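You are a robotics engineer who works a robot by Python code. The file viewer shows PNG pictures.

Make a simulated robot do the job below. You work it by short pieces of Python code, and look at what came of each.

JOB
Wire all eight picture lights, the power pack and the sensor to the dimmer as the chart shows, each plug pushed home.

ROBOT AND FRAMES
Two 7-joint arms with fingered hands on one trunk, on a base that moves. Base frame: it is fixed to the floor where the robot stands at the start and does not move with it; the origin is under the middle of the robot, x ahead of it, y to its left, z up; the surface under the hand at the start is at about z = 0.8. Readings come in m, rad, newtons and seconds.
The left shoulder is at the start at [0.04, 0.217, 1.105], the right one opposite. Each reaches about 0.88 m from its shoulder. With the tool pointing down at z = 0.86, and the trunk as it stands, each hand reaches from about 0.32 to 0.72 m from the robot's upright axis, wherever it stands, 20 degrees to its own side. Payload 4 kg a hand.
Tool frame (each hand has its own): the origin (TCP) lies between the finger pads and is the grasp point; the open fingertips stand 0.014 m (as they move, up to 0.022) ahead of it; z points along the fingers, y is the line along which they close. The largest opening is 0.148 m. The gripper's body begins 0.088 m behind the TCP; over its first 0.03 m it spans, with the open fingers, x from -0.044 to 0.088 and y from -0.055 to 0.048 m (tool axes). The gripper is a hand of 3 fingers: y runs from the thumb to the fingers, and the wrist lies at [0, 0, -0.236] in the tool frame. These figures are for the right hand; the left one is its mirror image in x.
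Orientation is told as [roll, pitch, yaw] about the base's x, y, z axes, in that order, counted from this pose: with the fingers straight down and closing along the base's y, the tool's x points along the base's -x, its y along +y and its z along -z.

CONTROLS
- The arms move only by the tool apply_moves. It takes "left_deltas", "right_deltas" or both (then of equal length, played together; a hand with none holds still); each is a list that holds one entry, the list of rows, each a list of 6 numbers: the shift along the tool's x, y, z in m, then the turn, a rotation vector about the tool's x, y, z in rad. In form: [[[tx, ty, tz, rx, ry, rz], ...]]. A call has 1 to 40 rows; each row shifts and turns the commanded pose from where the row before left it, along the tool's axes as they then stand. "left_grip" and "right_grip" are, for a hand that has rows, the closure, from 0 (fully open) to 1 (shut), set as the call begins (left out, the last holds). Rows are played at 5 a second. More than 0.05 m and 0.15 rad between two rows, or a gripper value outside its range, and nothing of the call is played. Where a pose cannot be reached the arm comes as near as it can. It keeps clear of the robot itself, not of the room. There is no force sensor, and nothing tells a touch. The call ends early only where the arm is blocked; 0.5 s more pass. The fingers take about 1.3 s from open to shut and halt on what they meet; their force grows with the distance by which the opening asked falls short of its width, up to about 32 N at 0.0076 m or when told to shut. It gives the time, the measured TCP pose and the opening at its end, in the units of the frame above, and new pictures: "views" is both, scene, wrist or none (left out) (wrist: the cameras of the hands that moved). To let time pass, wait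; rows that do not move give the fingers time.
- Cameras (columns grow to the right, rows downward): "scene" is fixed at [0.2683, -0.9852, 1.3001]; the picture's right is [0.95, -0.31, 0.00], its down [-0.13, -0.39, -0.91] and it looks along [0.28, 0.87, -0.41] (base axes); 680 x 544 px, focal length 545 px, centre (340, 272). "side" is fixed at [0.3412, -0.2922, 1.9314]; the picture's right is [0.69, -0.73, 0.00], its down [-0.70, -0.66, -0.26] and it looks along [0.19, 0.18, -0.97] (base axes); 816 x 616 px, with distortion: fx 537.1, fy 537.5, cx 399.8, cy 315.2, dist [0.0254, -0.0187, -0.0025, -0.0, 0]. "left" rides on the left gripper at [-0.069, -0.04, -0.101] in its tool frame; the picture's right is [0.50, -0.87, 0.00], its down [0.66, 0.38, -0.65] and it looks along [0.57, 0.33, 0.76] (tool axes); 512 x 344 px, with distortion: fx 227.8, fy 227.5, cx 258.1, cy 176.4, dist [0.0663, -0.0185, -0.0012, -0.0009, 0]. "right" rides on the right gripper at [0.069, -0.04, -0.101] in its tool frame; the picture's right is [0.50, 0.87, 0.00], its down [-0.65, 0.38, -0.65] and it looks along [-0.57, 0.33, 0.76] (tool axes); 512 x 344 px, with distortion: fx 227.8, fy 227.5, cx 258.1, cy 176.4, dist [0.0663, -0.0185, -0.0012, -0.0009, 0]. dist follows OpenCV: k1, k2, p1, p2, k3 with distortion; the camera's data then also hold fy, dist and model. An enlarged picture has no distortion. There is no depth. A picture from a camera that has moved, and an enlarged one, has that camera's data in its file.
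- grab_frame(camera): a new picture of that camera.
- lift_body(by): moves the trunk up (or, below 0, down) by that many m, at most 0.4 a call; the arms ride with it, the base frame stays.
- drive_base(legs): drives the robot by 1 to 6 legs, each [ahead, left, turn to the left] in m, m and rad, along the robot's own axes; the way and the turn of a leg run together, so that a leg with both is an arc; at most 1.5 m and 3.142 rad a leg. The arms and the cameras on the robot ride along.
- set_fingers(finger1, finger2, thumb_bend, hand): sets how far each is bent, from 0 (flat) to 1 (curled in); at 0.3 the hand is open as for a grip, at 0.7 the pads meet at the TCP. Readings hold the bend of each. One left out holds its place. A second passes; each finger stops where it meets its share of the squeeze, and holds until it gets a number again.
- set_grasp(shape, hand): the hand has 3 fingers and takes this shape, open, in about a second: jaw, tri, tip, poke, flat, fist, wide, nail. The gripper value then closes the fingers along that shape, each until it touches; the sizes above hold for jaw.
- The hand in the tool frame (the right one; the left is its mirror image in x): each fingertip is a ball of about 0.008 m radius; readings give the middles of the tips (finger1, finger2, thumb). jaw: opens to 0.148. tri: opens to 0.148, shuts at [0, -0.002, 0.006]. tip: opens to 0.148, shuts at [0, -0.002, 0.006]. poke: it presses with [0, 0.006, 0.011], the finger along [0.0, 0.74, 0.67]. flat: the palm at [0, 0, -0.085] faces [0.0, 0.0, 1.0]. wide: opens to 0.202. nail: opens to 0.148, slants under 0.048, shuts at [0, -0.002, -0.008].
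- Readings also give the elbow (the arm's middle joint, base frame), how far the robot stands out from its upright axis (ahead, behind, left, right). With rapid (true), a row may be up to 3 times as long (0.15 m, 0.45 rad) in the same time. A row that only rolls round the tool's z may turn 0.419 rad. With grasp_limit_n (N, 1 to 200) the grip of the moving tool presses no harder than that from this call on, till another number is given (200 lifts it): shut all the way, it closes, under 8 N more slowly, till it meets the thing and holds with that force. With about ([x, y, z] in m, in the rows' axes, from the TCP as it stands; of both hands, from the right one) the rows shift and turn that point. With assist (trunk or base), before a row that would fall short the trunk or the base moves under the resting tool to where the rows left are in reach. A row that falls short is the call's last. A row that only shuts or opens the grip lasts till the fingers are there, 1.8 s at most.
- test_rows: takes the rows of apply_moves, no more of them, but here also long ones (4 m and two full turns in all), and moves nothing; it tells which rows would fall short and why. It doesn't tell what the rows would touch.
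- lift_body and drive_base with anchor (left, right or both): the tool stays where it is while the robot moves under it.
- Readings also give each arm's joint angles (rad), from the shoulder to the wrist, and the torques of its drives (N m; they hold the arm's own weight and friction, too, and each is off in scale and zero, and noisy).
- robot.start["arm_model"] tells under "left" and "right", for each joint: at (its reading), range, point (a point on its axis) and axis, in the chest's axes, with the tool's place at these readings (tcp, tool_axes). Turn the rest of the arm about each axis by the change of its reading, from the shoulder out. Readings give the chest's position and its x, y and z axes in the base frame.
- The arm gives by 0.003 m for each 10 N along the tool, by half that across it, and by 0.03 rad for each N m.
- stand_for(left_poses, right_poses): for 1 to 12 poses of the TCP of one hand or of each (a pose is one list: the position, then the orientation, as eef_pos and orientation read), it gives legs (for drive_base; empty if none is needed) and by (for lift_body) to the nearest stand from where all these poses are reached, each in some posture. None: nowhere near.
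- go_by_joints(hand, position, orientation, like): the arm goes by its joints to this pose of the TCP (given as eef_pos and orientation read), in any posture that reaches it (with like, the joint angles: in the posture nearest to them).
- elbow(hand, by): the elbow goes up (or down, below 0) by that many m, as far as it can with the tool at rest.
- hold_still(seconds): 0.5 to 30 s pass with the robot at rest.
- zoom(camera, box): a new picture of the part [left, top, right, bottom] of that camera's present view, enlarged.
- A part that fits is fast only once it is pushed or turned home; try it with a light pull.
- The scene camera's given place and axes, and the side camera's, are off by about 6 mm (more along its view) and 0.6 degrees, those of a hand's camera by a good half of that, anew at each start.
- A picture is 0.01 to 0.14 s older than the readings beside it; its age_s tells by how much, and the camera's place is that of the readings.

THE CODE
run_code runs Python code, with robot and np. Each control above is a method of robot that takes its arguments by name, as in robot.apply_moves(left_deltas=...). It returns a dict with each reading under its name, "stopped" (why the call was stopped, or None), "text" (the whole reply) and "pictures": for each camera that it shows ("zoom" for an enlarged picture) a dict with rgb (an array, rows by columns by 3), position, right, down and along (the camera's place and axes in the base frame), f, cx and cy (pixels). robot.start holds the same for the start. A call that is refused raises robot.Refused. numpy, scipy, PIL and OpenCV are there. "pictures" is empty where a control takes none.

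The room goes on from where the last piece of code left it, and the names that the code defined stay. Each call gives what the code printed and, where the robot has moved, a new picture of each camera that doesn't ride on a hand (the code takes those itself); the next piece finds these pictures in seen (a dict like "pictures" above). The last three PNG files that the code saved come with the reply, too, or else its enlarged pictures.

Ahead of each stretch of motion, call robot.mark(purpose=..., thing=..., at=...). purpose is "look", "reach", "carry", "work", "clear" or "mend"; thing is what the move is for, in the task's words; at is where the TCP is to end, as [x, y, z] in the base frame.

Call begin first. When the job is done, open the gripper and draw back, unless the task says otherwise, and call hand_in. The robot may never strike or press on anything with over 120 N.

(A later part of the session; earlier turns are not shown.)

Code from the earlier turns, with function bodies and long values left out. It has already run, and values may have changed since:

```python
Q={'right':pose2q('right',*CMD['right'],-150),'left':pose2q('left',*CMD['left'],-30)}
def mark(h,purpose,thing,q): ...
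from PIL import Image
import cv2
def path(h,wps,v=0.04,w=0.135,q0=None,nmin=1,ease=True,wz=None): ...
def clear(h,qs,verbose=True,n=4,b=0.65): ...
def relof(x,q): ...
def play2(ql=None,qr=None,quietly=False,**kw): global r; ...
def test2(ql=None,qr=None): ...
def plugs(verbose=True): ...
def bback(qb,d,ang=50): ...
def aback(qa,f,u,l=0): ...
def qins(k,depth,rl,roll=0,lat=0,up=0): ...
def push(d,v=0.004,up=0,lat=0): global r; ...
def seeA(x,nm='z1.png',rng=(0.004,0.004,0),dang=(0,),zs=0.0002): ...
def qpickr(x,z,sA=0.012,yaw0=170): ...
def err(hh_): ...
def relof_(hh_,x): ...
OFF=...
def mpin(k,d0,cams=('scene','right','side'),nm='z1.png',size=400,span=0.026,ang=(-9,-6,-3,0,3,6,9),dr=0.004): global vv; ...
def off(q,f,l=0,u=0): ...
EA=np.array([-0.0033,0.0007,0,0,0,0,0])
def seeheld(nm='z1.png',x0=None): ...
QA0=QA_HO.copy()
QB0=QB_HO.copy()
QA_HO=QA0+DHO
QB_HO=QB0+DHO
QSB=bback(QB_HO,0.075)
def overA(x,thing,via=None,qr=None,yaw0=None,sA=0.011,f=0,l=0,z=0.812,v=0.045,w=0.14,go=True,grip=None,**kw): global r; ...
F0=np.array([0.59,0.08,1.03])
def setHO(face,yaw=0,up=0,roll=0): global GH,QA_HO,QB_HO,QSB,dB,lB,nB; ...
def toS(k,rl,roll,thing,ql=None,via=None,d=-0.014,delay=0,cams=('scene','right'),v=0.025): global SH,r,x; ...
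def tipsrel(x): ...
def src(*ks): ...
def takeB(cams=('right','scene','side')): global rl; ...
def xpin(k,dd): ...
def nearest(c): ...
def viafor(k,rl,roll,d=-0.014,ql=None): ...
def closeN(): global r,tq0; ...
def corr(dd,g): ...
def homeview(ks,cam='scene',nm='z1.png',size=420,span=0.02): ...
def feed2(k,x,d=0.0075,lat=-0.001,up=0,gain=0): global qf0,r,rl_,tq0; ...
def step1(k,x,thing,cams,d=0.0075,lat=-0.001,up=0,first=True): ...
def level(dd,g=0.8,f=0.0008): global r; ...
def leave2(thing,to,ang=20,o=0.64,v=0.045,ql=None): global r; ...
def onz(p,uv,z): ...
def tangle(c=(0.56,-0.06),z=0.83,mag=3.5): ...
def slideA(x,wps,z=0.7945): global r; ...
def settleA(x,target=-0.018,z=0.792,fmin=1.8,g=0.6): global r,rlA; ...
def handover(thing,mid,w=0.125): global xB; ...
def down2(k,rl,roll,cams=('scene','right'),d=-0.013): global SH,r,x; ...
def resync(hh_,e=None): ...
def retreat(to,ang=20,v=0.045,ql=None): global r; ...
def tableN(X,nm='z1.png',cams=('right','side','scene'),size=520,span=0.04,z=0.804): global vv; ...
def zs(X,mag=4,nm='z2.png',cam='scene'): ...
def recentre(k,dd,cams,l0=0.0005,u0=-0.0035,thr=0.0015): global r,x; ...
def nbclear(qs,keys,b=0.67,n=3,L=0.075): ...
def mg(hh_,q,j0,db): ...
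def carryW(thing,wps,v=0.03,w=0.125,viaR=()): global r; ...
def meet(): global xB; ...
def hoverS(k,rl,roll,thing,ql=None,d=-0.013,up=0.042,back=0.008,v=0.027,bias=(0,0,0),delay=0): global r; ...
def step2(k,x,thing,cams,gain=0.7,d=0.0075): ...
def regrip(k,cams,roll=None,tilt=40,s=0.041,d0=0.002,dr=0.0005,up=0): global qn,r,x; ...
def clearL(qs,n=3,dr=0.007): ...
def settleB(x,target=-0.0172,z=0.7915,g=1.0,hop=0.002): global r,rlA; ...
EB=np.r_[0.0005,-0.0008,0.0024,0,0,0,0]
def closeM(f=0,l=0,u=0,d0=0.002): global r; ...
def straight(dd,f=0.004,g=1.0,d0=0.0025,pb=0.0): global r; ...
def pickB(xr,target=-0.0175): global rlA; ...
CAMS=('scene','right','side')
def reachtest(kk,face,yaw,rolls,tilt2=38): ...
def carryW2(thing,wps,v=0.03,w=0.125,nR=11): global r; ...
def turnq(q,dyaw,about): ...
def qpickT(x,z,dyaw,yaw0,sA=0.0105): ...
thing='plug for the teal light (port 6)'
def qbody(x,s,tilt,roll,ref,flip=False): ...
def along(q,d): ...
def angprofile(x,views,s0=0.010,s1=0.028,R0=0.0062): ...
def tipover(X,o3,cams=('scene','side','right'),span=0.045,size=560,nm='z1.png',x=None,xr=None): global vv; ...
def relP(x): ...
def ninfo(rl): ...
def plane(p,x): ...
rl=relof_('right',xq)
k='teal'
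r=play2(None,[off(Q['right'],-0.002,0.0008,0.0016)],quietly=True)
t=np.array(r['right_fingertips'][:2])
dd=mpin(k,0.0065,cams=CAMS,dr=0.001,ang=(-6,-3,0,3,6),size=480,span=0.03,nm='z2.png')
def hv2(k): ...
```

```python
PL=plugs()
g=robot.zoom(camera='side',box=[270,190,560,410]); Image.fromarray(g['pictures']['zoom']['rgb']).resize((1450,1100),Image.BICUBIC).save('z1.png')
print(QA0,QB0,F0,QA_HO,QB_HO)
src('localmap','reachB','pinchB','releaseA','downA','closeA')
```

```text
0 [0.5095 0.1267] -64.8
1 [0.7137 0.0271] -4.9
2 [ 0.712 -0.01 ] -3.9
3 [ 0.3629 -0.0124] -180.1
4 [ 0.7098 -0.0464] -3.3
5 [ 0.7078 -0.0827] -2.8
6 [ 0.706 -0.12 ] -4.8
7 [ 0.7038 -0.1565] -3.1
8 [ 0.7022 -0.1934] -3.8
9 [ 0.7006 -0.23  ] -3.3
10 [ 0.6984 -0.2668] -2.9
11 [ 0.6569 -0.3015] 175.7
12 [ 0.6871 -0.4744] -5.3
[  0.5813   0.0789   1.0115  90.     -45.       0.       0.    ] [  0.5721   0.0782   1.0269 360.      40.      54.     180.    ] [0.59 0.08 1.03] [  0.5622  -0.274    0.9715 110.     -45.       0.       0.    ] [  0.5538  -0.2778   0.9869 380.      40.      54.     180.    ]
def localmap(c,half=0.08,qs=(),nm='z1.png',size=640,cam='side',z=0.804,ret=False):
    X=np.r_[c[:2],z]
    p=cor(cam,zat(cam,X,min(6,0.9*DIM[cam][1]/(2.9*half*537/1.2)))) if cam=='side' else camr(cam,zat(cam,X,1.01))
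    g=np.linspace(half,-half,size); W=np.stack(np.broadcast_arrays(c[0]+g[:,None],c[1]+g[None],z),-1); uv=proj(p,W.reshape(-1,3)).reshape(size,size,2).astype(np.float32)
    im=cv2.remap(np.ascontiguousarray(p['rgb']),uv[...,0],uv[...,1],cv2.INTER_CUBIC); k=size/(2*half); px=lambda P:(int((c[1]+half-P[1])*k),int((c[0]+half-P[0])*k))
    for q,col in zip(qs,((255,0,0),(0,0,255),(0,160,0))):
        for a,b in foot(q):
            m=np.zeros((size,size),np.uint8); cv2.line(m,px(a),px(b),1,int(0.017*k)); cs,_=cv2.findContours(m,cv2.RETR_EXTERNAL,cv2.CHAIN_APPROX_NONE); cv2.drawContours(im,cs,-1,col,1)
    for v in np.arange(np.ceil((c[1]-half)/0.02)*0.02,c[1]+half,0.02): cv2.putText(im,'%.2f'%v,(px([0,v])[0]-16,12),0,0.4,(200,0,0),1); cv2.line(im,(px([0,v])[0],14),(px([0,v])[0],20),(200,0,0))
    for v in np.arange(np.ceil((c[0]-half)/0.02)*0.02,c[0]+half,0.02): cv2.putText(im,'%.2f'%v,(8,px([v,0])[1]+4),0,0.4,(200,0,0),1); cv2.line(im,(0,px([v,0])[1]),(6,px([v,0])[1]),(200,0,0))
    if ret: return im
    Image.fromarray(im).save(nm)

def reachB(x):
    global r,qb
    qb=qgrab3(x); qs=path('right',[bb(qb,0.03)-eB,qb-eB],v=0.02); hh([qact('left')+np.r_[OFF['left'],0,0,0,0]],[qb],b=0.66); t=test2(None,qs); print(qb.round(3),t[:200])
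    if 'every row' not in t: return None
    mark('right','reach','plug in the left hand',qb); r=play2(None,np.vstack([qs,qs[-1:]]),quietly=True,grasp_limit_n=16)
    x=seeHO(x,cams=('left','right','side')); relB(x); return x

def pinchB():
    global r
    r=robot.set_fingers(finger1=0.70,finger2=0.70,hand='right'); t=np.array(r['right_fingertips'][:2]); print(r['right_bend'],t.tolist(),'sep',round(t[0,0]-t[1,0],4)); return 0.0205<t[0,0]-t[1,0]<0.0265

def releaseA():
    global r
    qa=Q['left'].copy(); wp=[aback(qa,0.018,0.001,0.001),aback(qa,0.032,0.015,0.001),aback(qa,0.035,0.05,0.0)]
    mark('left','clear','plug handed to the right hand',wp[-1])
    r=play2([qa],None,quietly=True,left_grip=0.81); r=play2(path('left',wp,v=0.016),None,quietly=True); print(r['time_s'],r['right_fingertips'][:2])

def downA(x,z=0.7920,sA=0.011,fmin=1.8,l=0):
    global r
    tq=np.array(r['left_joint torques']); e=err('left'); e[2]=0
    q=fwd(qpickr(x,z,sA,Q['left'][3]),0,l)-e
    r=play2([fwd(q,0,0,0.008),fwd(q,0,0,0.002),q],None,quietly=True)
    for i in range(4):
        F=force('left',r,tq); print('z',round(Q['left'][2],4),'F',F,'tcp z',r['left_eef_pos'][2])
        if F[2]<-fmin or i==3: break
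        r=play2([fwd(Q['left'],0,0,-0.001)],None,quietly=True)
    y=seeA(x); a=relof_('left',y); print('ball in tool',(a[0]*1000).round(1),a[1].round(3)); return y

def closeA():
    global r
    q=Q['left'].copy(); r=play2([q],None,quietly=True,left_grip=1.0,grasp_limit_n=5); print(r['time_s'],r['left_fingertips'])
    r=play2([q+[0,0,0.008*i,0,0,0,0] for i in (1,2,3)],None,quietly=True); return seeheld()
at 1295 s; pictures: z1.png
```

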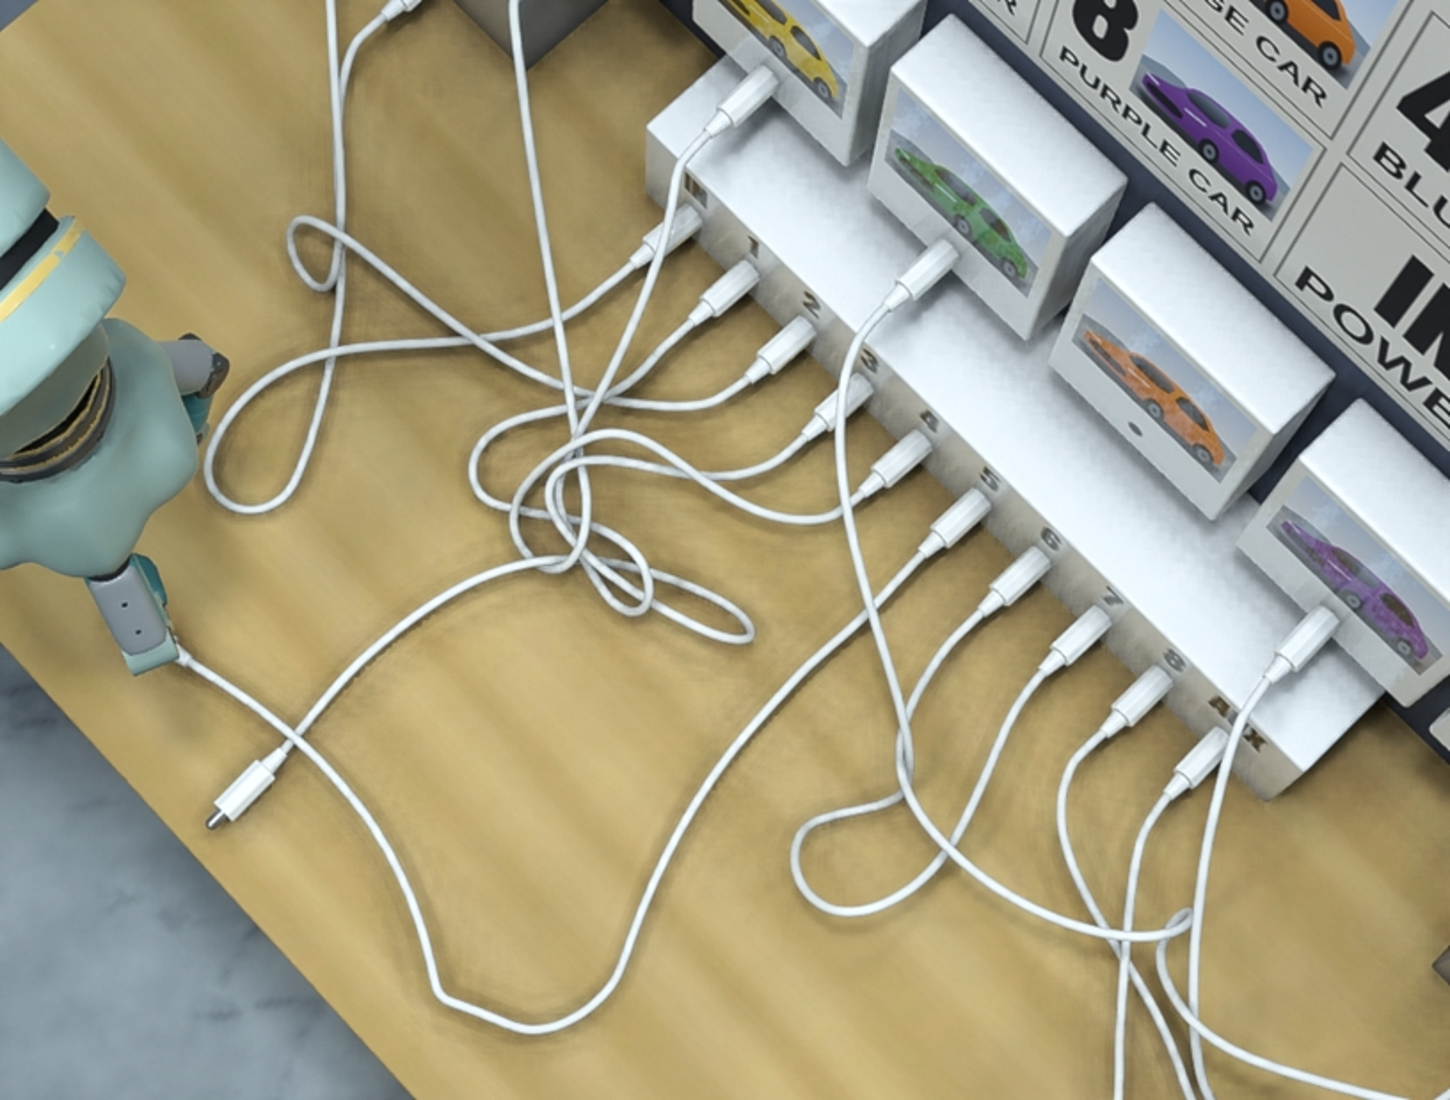

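```python
for face,yw in (((0.575,-0.33,0.98),15),((0.575,-0.33,0.98),18),((0.575,-0.31,0.98),18),((0.57,-0.30,0.98),20),((0.57,-0.33,0.98),10),((0.56,-0.35,0.98),10)):
    setHO(face,yw)
    wps=[np.r_[0.40,0.10,0.83,190,0,0,0],np.r_[0.43,0.09,0.92,182,0,0,0],np.r_[0.46,0.0,1.0,168,-8,0,0],np.r_[0.50,-0.15,1.02,140,-24,0,0],QA_HO]
    ql=path('left',wps,v=0.045,w=0.14); tl=test2(np.vstack([ql,[aback(QA_HO,0.035,0.05,0)]]),None)
    b=bback(Q['right'],0.035,ang=15); m=np.r_[0.4*b[:2]+0.6*QSB[:2],0.4*b[2]+0.6*QSB[2],0.5*(b[3:]+QSB[3:])]
    qr=path('right',[b,m,QSB,QB_HO],v=0.045,w=0.13); tr=test2(None,qr)
    print(face,yw,'L',tl[:130],'| R',tr[:130]); clearL([QA_HO]) if 0 else None
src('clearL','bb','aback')
```

```text
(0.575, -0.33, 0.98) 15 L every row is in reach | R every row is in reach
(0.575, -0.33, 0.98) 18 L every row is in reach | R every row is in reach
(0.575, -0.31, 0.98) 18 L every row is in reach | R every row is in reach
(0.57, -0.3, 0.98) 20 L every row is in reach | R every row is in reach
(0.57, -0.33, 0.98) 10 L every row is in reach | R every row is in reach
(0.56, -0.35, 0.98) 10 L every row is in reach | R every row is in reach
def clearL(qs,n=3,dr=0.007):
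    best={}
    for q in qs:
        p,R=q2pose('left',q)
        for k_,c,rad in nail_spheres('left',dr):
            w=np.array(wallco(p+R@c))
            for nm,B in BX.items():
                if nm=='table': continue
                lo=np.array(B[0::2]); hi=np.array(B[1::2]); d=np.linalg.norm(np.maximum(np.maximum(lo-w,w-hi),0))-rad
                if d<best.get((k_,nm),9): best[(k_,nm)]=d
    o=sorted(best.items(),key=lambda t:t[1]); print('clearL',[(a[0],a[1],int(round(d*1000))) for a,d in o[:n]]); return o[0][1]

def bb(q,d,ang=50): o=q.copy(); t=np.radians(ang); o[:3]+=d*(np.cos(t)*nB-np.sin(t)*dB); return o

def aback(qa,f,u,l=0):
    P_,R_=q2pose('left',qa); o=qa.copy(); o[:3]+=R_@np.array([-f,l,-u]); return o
at 1295 s; pictures: scene, side
```

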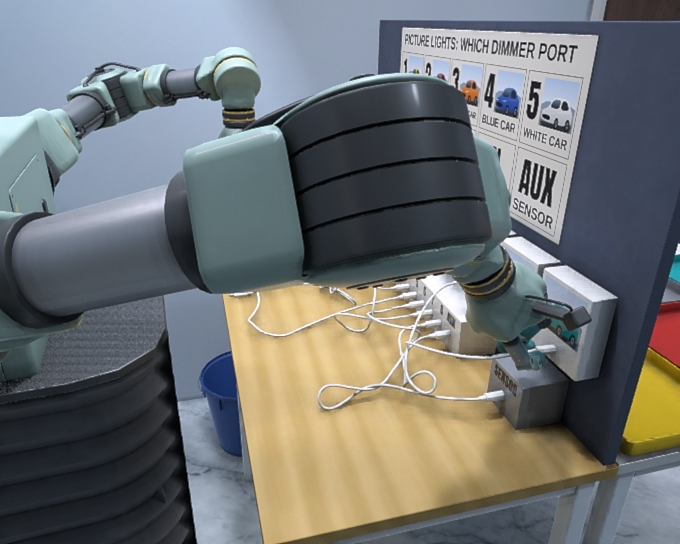

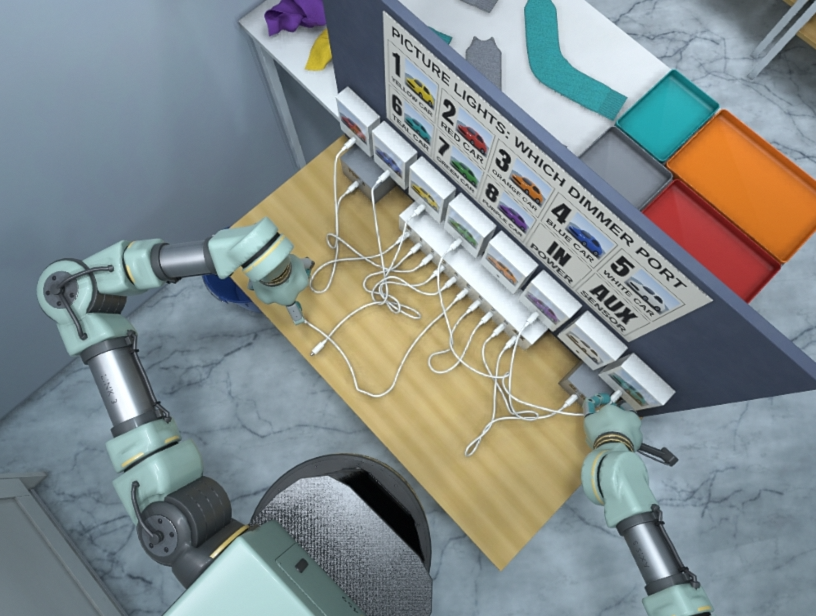

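```python
setHO((0.575,-0.33,0.98),16); print(QSB.round(3))
print(leave2(thing,QSB,o=0.635,v=0.045,ang=25)); hv2('teal'); Image.open('z1.png').copy().save('z2.png')
g=robot.grab_frame(camera='left')['pictures']['left']; Image.fromarray(cv2.resize(g['rgb'],None,fx=2,fy=2,interpolation=cv2.INTER_CUBIC)).save('z1.png')
```

```text
[  0.514  -0.39    1.005 376.     40.     54.    180.   ]
pull [-3.9 -2.6  4.5]
True
at 1299 s; pictures: scene, side, z2.png, z1.png
```

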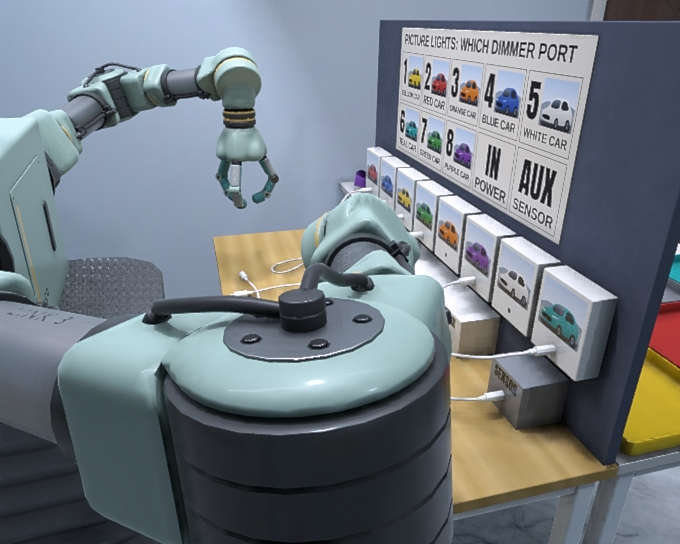

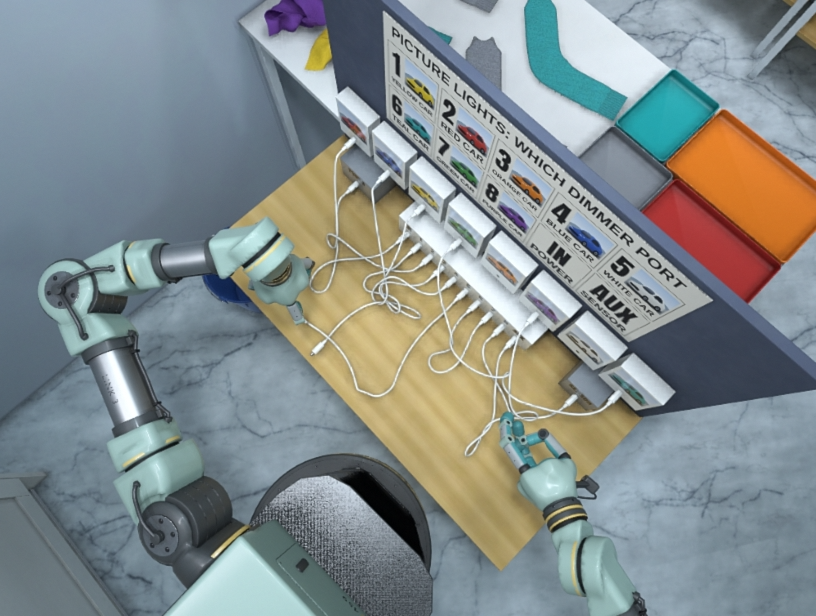

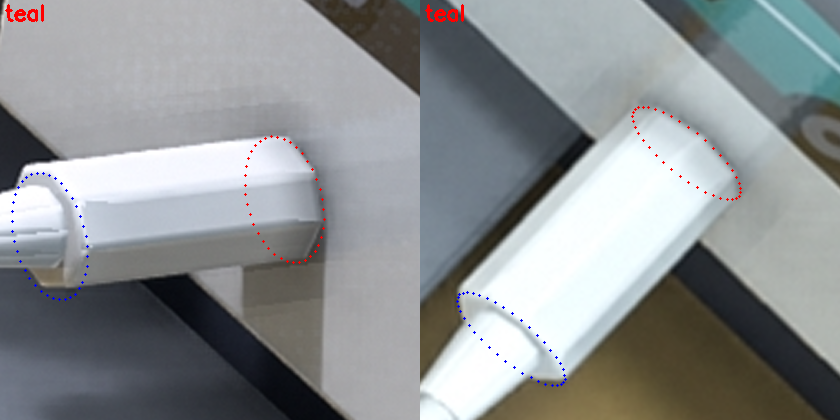

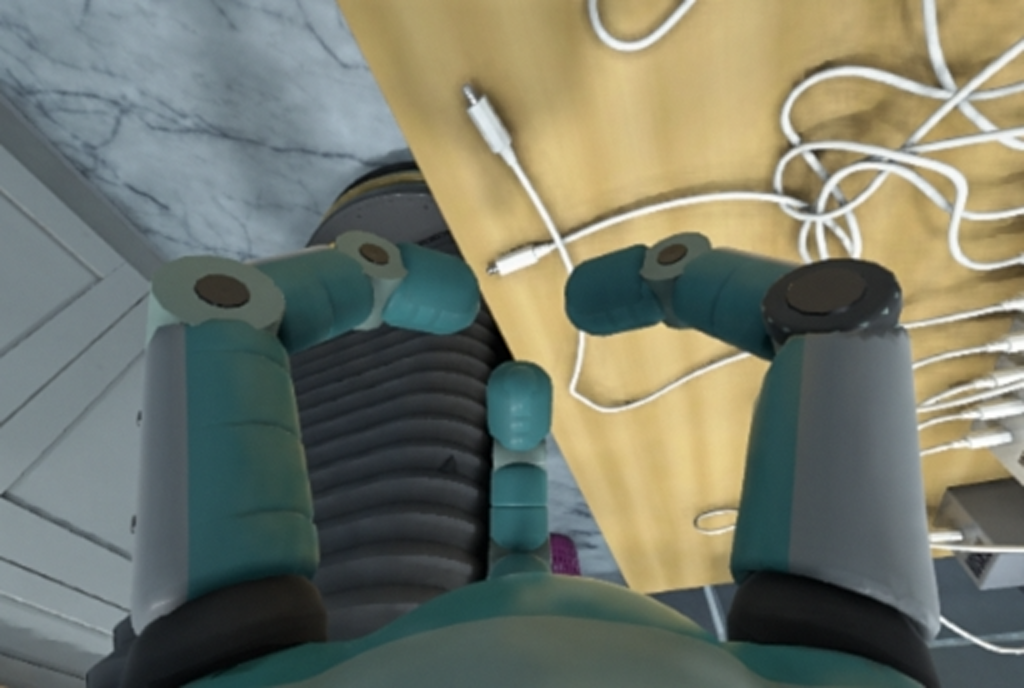

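```python
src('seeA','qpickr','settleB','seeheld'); print(EA,OFF)
k='white'; thing='plug for the white light (port 5)'
x=np.r_[0.3975,0.088,PL[3][2],100,PL[3][4]]; print(x)
xs=seeA(x,rng=(0.008,0.008,0),dang=(-8,-4,0,4,8)); print(xs)
```

```text
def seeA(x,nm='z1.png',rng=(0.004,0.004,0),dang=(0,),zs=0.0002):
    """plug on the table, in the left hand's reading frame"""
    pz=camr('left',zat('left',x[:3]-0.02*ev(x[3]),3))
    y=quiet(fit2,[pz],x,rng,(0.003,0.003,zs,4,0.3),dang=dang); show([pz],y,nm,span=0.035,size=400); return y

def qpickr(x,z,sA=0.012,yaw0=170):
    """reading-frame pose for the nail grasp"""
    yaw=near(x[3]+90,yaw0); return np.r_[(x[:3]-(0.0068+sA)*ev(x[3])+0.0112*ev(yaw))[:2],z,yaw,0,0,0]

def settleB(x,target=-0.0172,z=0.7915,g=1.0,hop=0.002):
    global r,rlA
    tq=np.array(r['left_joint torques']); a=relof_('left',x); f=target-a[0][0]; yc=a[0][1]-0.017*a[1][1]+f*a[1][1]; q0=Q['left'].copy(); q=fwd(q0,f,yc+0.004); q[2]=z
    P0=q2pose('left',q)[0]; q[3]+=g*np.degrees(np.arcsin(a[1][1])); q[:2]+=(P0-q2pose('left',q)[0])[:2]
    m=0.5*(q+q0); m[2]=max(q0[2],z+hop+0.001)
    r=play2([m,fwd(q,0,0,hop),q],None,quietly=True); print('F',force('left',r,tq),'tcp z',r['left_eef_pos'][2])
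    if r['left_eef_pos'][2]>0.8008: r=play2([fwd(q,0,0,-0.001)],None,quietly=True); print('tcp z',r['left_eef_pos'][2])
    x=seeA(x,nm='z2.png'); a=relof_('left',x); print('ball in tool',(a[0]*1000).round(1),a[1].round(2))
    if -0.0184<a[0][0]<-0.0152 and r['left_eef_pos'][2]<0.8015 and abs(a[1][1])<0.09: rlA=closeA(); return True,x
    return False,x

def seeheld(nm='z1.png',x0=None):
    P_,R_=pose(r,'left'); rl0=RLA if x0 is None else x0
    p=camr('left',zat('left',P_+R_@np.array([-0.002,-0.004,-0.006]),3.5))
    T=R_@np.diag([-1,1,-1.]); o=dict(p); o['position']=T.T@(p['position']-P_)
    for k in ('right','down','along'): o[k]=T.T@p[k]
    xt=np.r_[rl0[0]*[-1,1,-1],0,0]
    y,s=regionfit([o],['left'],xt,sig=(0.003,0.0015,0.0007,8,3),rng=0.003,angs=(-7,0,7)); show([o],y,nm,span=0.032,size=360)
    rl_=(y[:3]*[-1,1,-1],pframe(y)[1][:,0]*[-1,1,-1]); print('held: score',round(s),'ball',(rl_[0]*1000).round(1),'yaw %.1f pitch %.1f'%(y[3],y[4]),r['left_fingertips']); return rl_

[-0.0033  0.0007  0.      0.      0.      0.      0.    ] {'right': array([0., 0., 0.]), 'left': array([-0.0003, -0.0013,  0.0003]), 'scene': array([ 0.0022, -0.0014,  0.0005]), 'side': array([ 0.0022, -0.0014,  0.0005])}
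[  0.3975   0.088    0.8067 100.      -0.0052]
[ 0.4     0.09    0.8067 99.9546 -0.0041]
at 1299 s; pictures: z1.png
```

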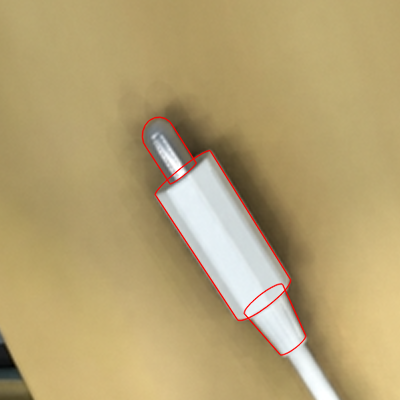

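```python
x=xs-np.r_[0.0025,0.0005,0,0,0]; print(qpickr(x,0.808,0.011,190)); xr=overA(x,thing,yaw0=190,z=0.808,v=0.04)
if xr is not None: a=relof_('left',xr); print((a[0]*1000).round(1),a[1].round(3),err('left')*1000)
```

```text
[  0.3895   0.07     0.808  189.9546   0.       0.       0.    ]
5 clear 0.03 every row is in reach
seen [ 0.4001  0.0885  0.8067 99.725  -0.0031] shift [ 0.0027 -0.001   0.     -0.2296  0.001 ]
[-13.3  -6.1  10.5] [-1.    -0.01   0.008] [-3.322   3.7498  3.1     0.      0.      0.      0.    ]
at 1300 s; pictures: scene, side, z1.png
```

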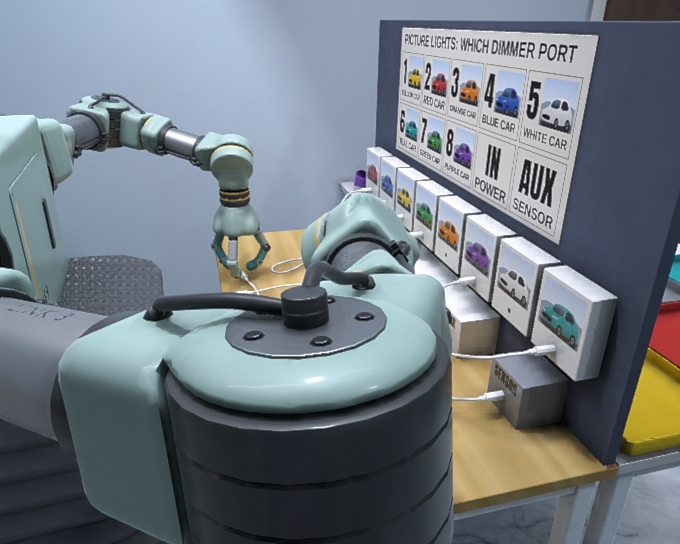

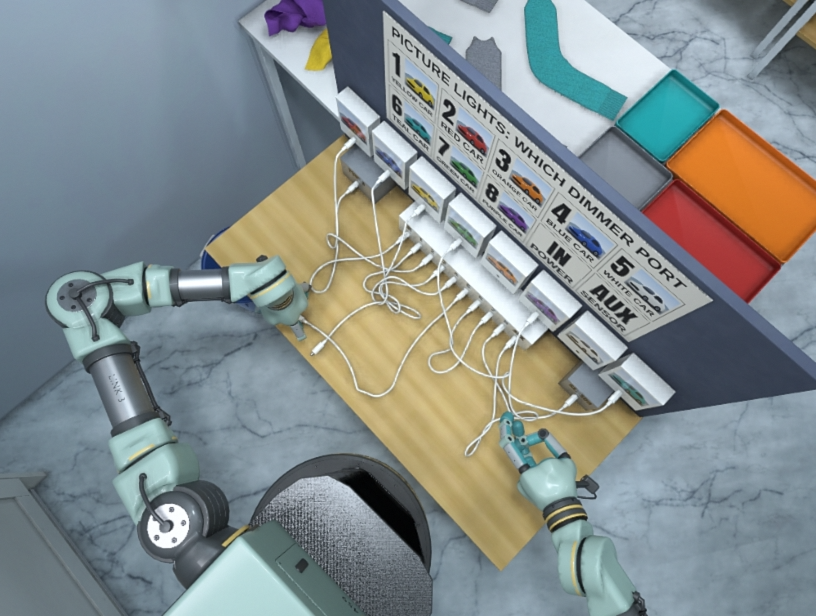

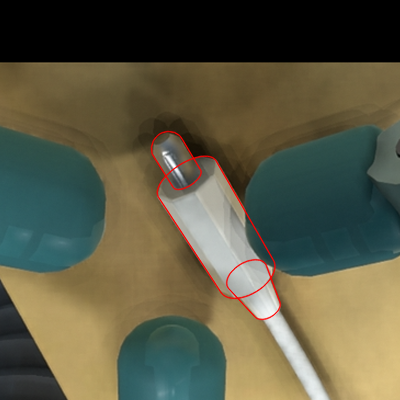

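```python
ok,xr=pickB(xr); print(ok)
```

```text
z 0.792 F [-0.4  0.2  0. ] tcp z 0.8011
z 0.791 F [-0.3  0.3 -0. ] tcp z 0.8012
z 0.79 F [-0.3  0.3  0.2] tcp z 0.7998
z 0.789 F [ 0.5 -0.6 -2.6] tcp z 0.7999
ball in tool [-17.   -4.1  -6.8] [-1.    -0.001  0.002]
1304.1 [[-0.0136, 0.0076, -0.0082], [0.0129, 0.0078, -0.0077], [-0.0004, -0.0159, -0.0089]]
held: score 29 ball [-13.9  -1.4  -5.9] yaw 8.2 pitch -3.0 [[-0.0119, 0.0081, -0.0092], [0.0113, 0.0069, -0.0086], [-0.0004, -0.0159, -0.0089]]
True
at 1305 s; pictures: scene, side, z2.png, z1.png
```

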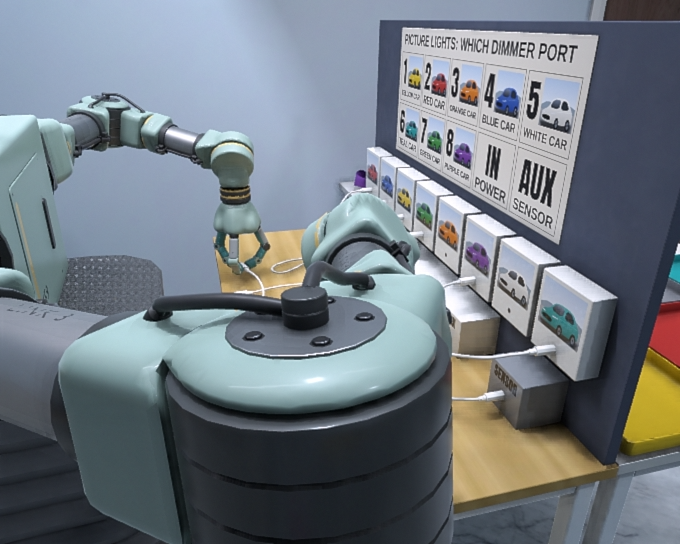

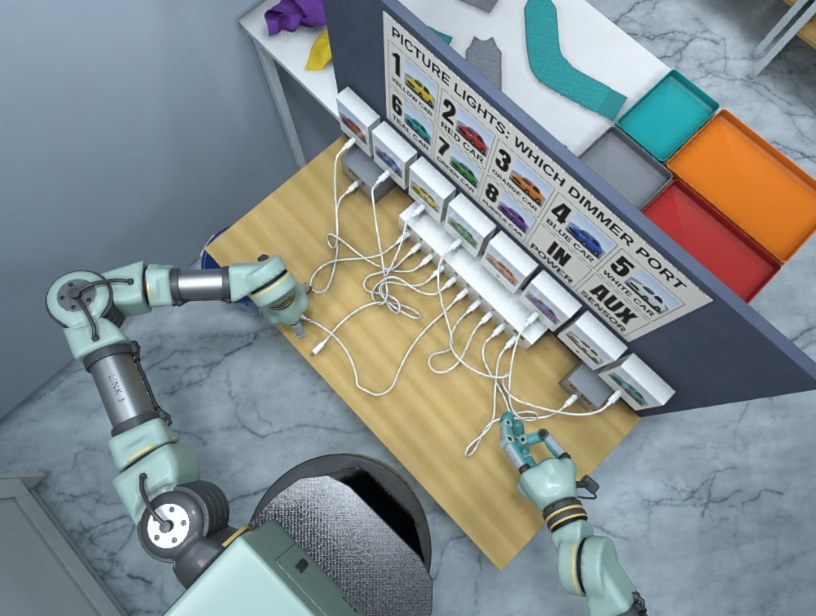

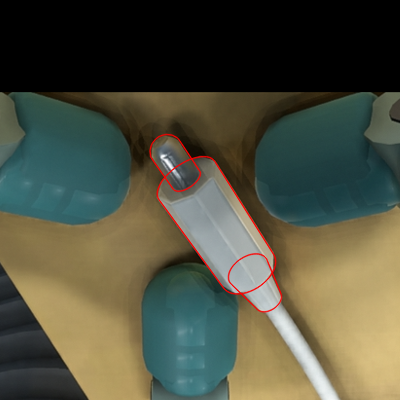

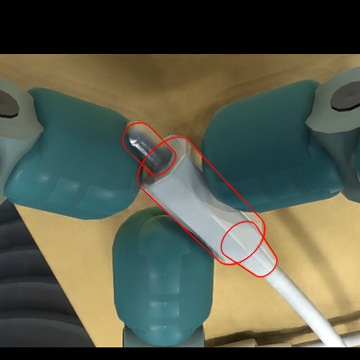

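```python
wps=[np.r_[0.425,0.075,0.91,184,0,0,0],np.r_[0.46,-0.01,1.0,168,-8,0,0],np.r_[0.505,-0.17,1.02,138,-25,0,0]]
print(carryW(thing,wps,v=0.032,w=0.125)); rlA=seeheld()
```

```text
20 clear 0.03 every row is in reach
1309.9 [[-0.0123, 0.0075, -0.0089], [0.0113, 0.0069, -0.0086], [0.0002, -0.016, -0.0096]]
True
held: score 26 ball [-14.1  -1.6  -5.9] yaw 7.7 pitch -3.8 [[-0.0123, 0.0075, -0.0089], [0.0113, 0.0069, -0.0086], [0.0002, -0.016, -0.0096]]
at 1310 s; pictures: scene, side, z1.png
```

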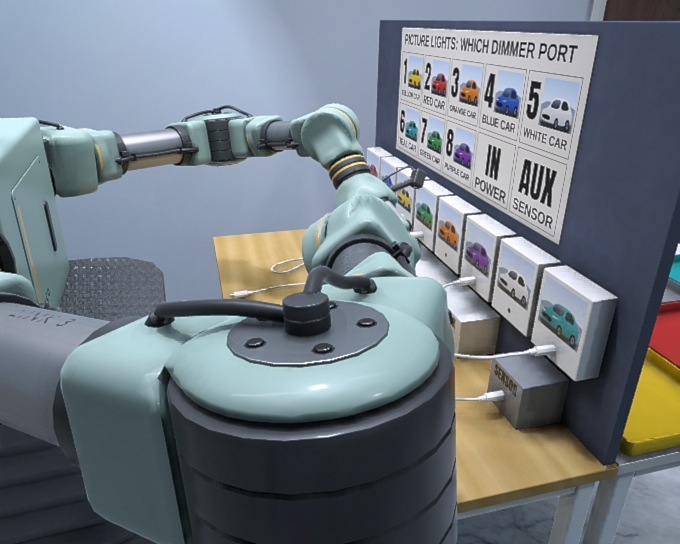

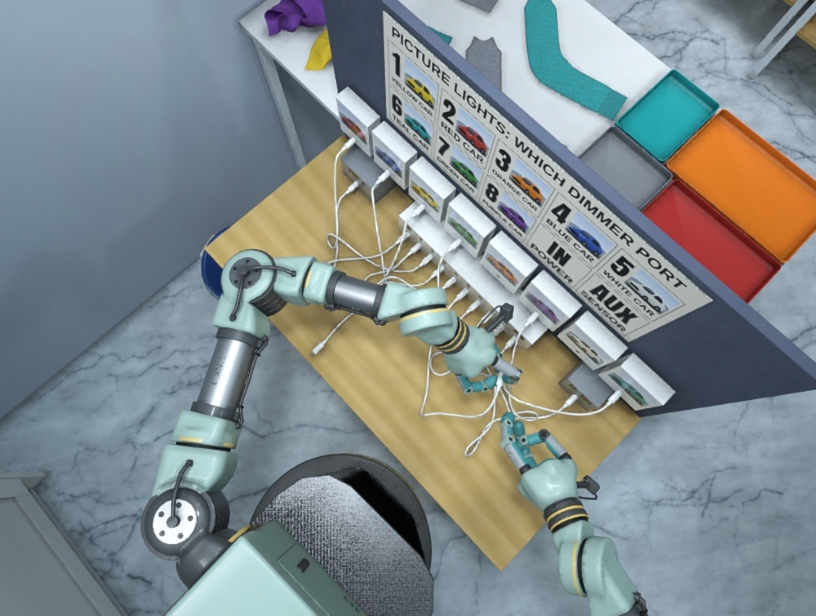

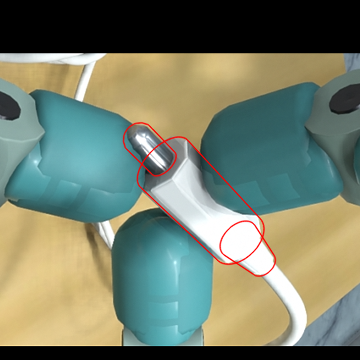

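```python
print(meet())
```

```text
plug [ 0.5801 -0.3234  0.9797 25.6918  0.8493] score 64 in left [-15.   -2.7  -8.2] [-0.99  0.13 -0.1 ]
[(('frT', 'fT-1'), np.float64(2.2)), (('frT', 'fT1'), np.float64(3.2)), (('fr0', 'fT-1'), np.float64(3.7)), (('thT', 'fT-1'), np.float64(4.4))]
[  0.553  -0.335   0.979 383.189  45.81   53.785 180.   ] every row is in reach
plug [ 0.5794 -0.3242  0.978  22.3718  1.9242] score 70 in left [-14.7  -3.5  -6.8] [-0.99  0.1  -0.05]
pinch point: sB, n, lateral mm [21.1  0.9 -1.4]
True
at 1311 s; pictures: scene, side, z2.png, z1.png
```

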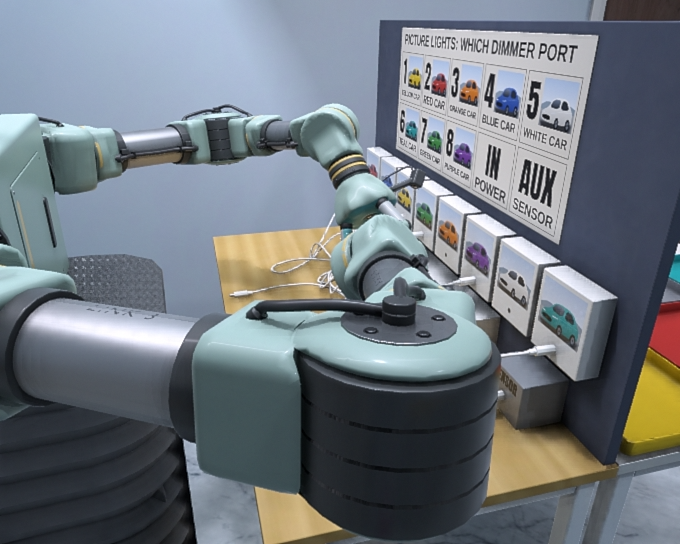

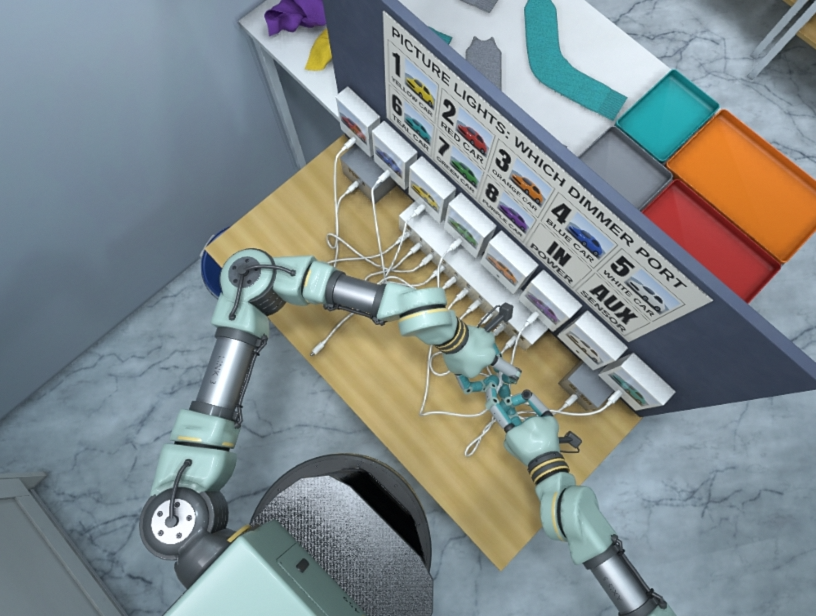

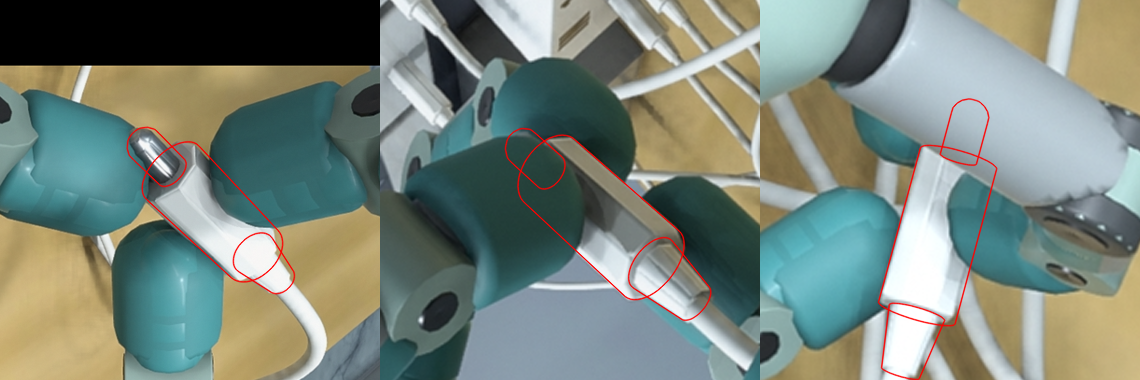

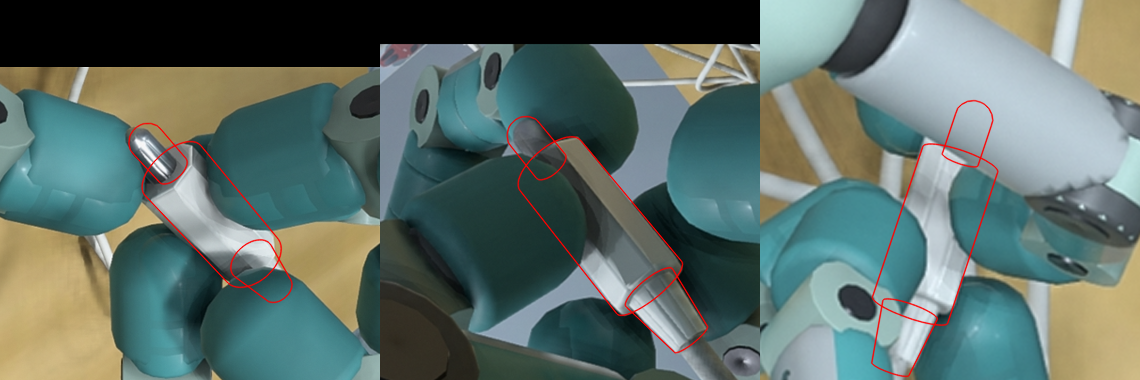

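```python
print(takeB(cams=('right','side'))); ninfo(rl)
```

```text
[0.68, 0.64, 1.0] [[0.0096, 0.0041, 0.0083], [-0.0143, 0.0055, 0.0097]] sep 0.0239
1315.6 [[0.0063, 0.0027, 0.0074], [-0.016, 0.0057, 0.0091]]
score 55 46 in pinch [ -3.4 -14.8  28.4] [-0.013 -0.71   0.704] tilt 44.8
s 20.8 n 1.0
True
in pinch [ -3.4 -14.8  28.4] [-0.013 -0.71   0.704] tilt 44.8 s 20.8 n 1.0
at 1316 s; pictures: scene, side, z1.png
```

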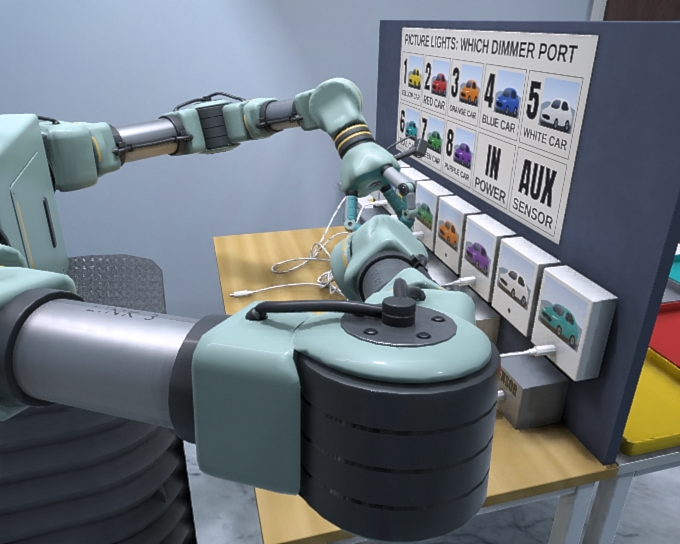

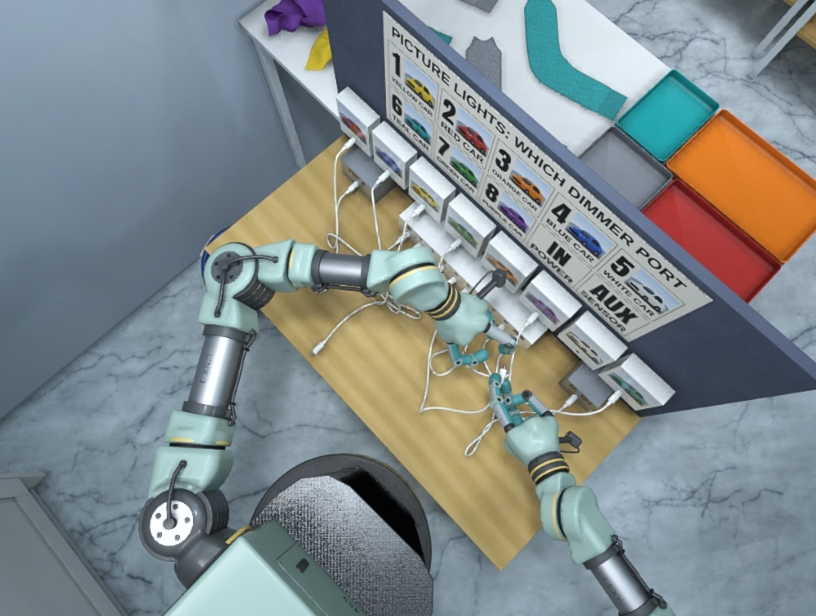

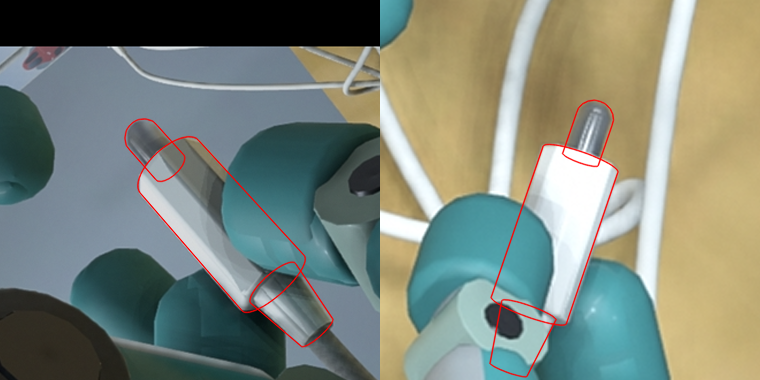

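```python
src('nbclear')
roll=12
ql=path('left',[np.r_[0.49,-0.18,1.05,140,-25,0,0],np.r_[0.41,-0.04,0.98,225,0,0,0]],v=0.045,w=0.14); print(len(ql),test2(ql,None)[:200])
for roll in (10,14,18):
    pre=qins(k,-0.016,rl,roll); print(roll,pre.round(3)); via=viafor(k,rl,roll,ql=ql); clear('right',[qins(k,0.003,rl,roll)],n=3)
    try: nbclear([qins(k,0.003,rl,roll)],['purple','teal'])
    except Exception as e: print(e)
```

```text
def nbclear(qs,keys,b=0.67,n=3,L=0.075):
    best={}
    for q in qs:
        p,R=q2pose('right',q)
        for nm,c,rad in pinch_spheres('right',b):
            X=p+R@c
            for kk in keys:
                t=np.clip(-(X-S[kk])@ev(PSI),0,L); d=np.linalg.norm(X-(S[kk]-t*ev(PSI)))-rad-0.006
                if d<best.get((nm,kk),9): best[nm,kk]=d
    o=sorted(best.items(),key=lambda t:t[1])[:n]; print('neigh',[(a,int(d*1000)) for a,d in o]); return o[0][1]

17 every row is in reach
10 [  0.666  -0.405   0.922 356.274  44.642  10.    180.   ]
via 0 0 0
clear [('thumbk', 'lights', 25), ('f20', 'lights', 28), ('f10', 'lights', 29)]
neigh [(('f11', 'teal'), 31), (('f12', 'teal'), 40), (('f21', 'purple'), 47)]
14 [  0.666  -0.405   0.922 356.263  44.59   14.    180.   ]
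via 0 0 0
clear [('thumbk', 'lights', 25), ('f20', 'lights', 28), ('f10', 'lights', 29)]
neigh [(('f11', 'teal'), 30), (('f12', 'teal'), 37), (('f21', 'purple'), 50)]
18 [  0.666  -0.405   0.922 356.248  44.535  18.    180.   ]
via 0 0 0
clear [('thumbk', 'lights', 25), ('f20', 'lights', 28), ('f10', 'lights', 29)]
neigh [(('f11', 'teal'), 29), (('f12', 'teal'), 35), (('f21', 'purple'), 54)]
at 1316 s; pictures: scene, side
```

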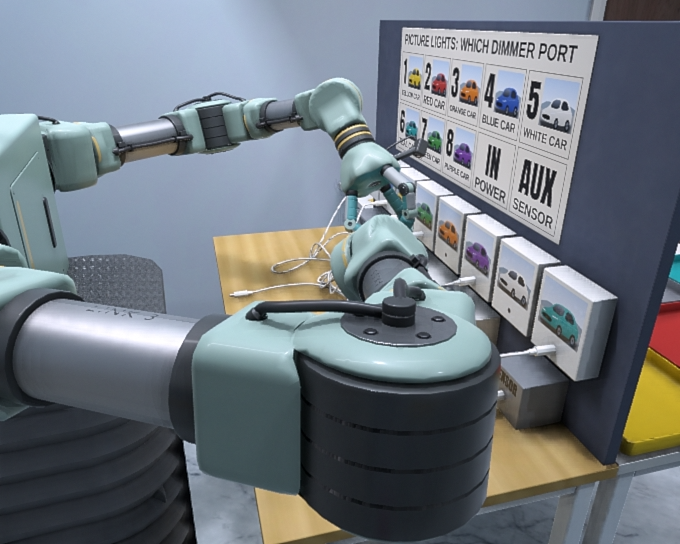

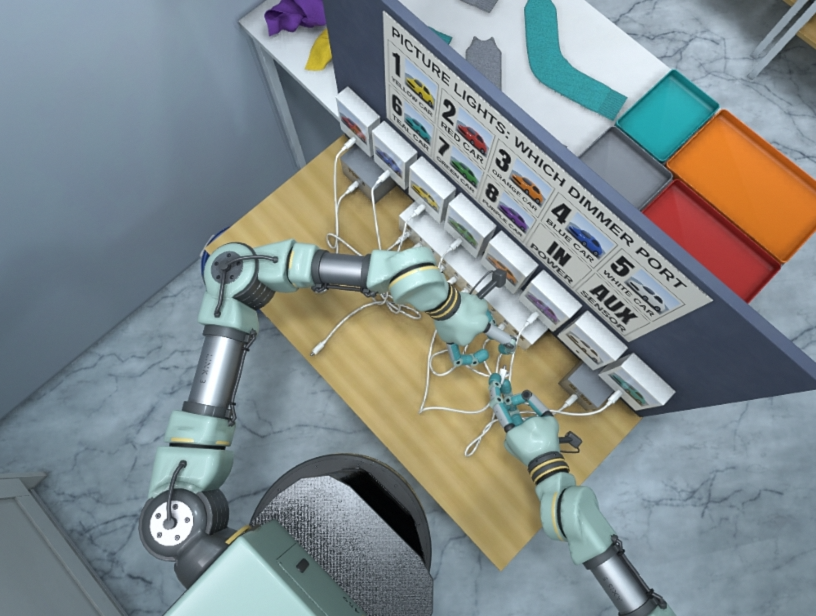

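```python
roll=10
ql=path('left',[np.r_[0.49,-0.18,1.05,135,-25,0,0],np.r_[0.42,-0.06,0.99,195,0,0,0]],v=0.045,w=0.14); print(len(ql))
via=viafor(k,rl,roll,ql=ql); x=toS(k,rl,roll,thing,ql=ql,via=via,cams=CAMS,delay=2,d=-0.016)
if x is not None: ninfo(relof(x,Q['right']+EB))
```

```text
14
via 0 0 0
clear [('thumbk', 'lights', 44), ('f10', 'sensor', 45)]
14 hands 0.03 every row is in reach
1319.7 [[0.0063, 0.0027, 0.0074], [-0.016, 0.0057, 0.0091]]
scene shift [ 0.1 -0.1 -0. ] ; right shift [ 0.5 -0.8 -0.5] ; side shift [ 0.  -0.4 -0.1] ; ball (depth,left,up) [-15.7  -1.7  -0.9] yaw err -1.4 pitch 4.1
in pinch [ -1.5 -14.6  29.1] [ 0.024 -0.662  0.749] tilt 48.6 s 21.3 n -0.3
at 1320 s; pictures: scene, side, z1.png
```

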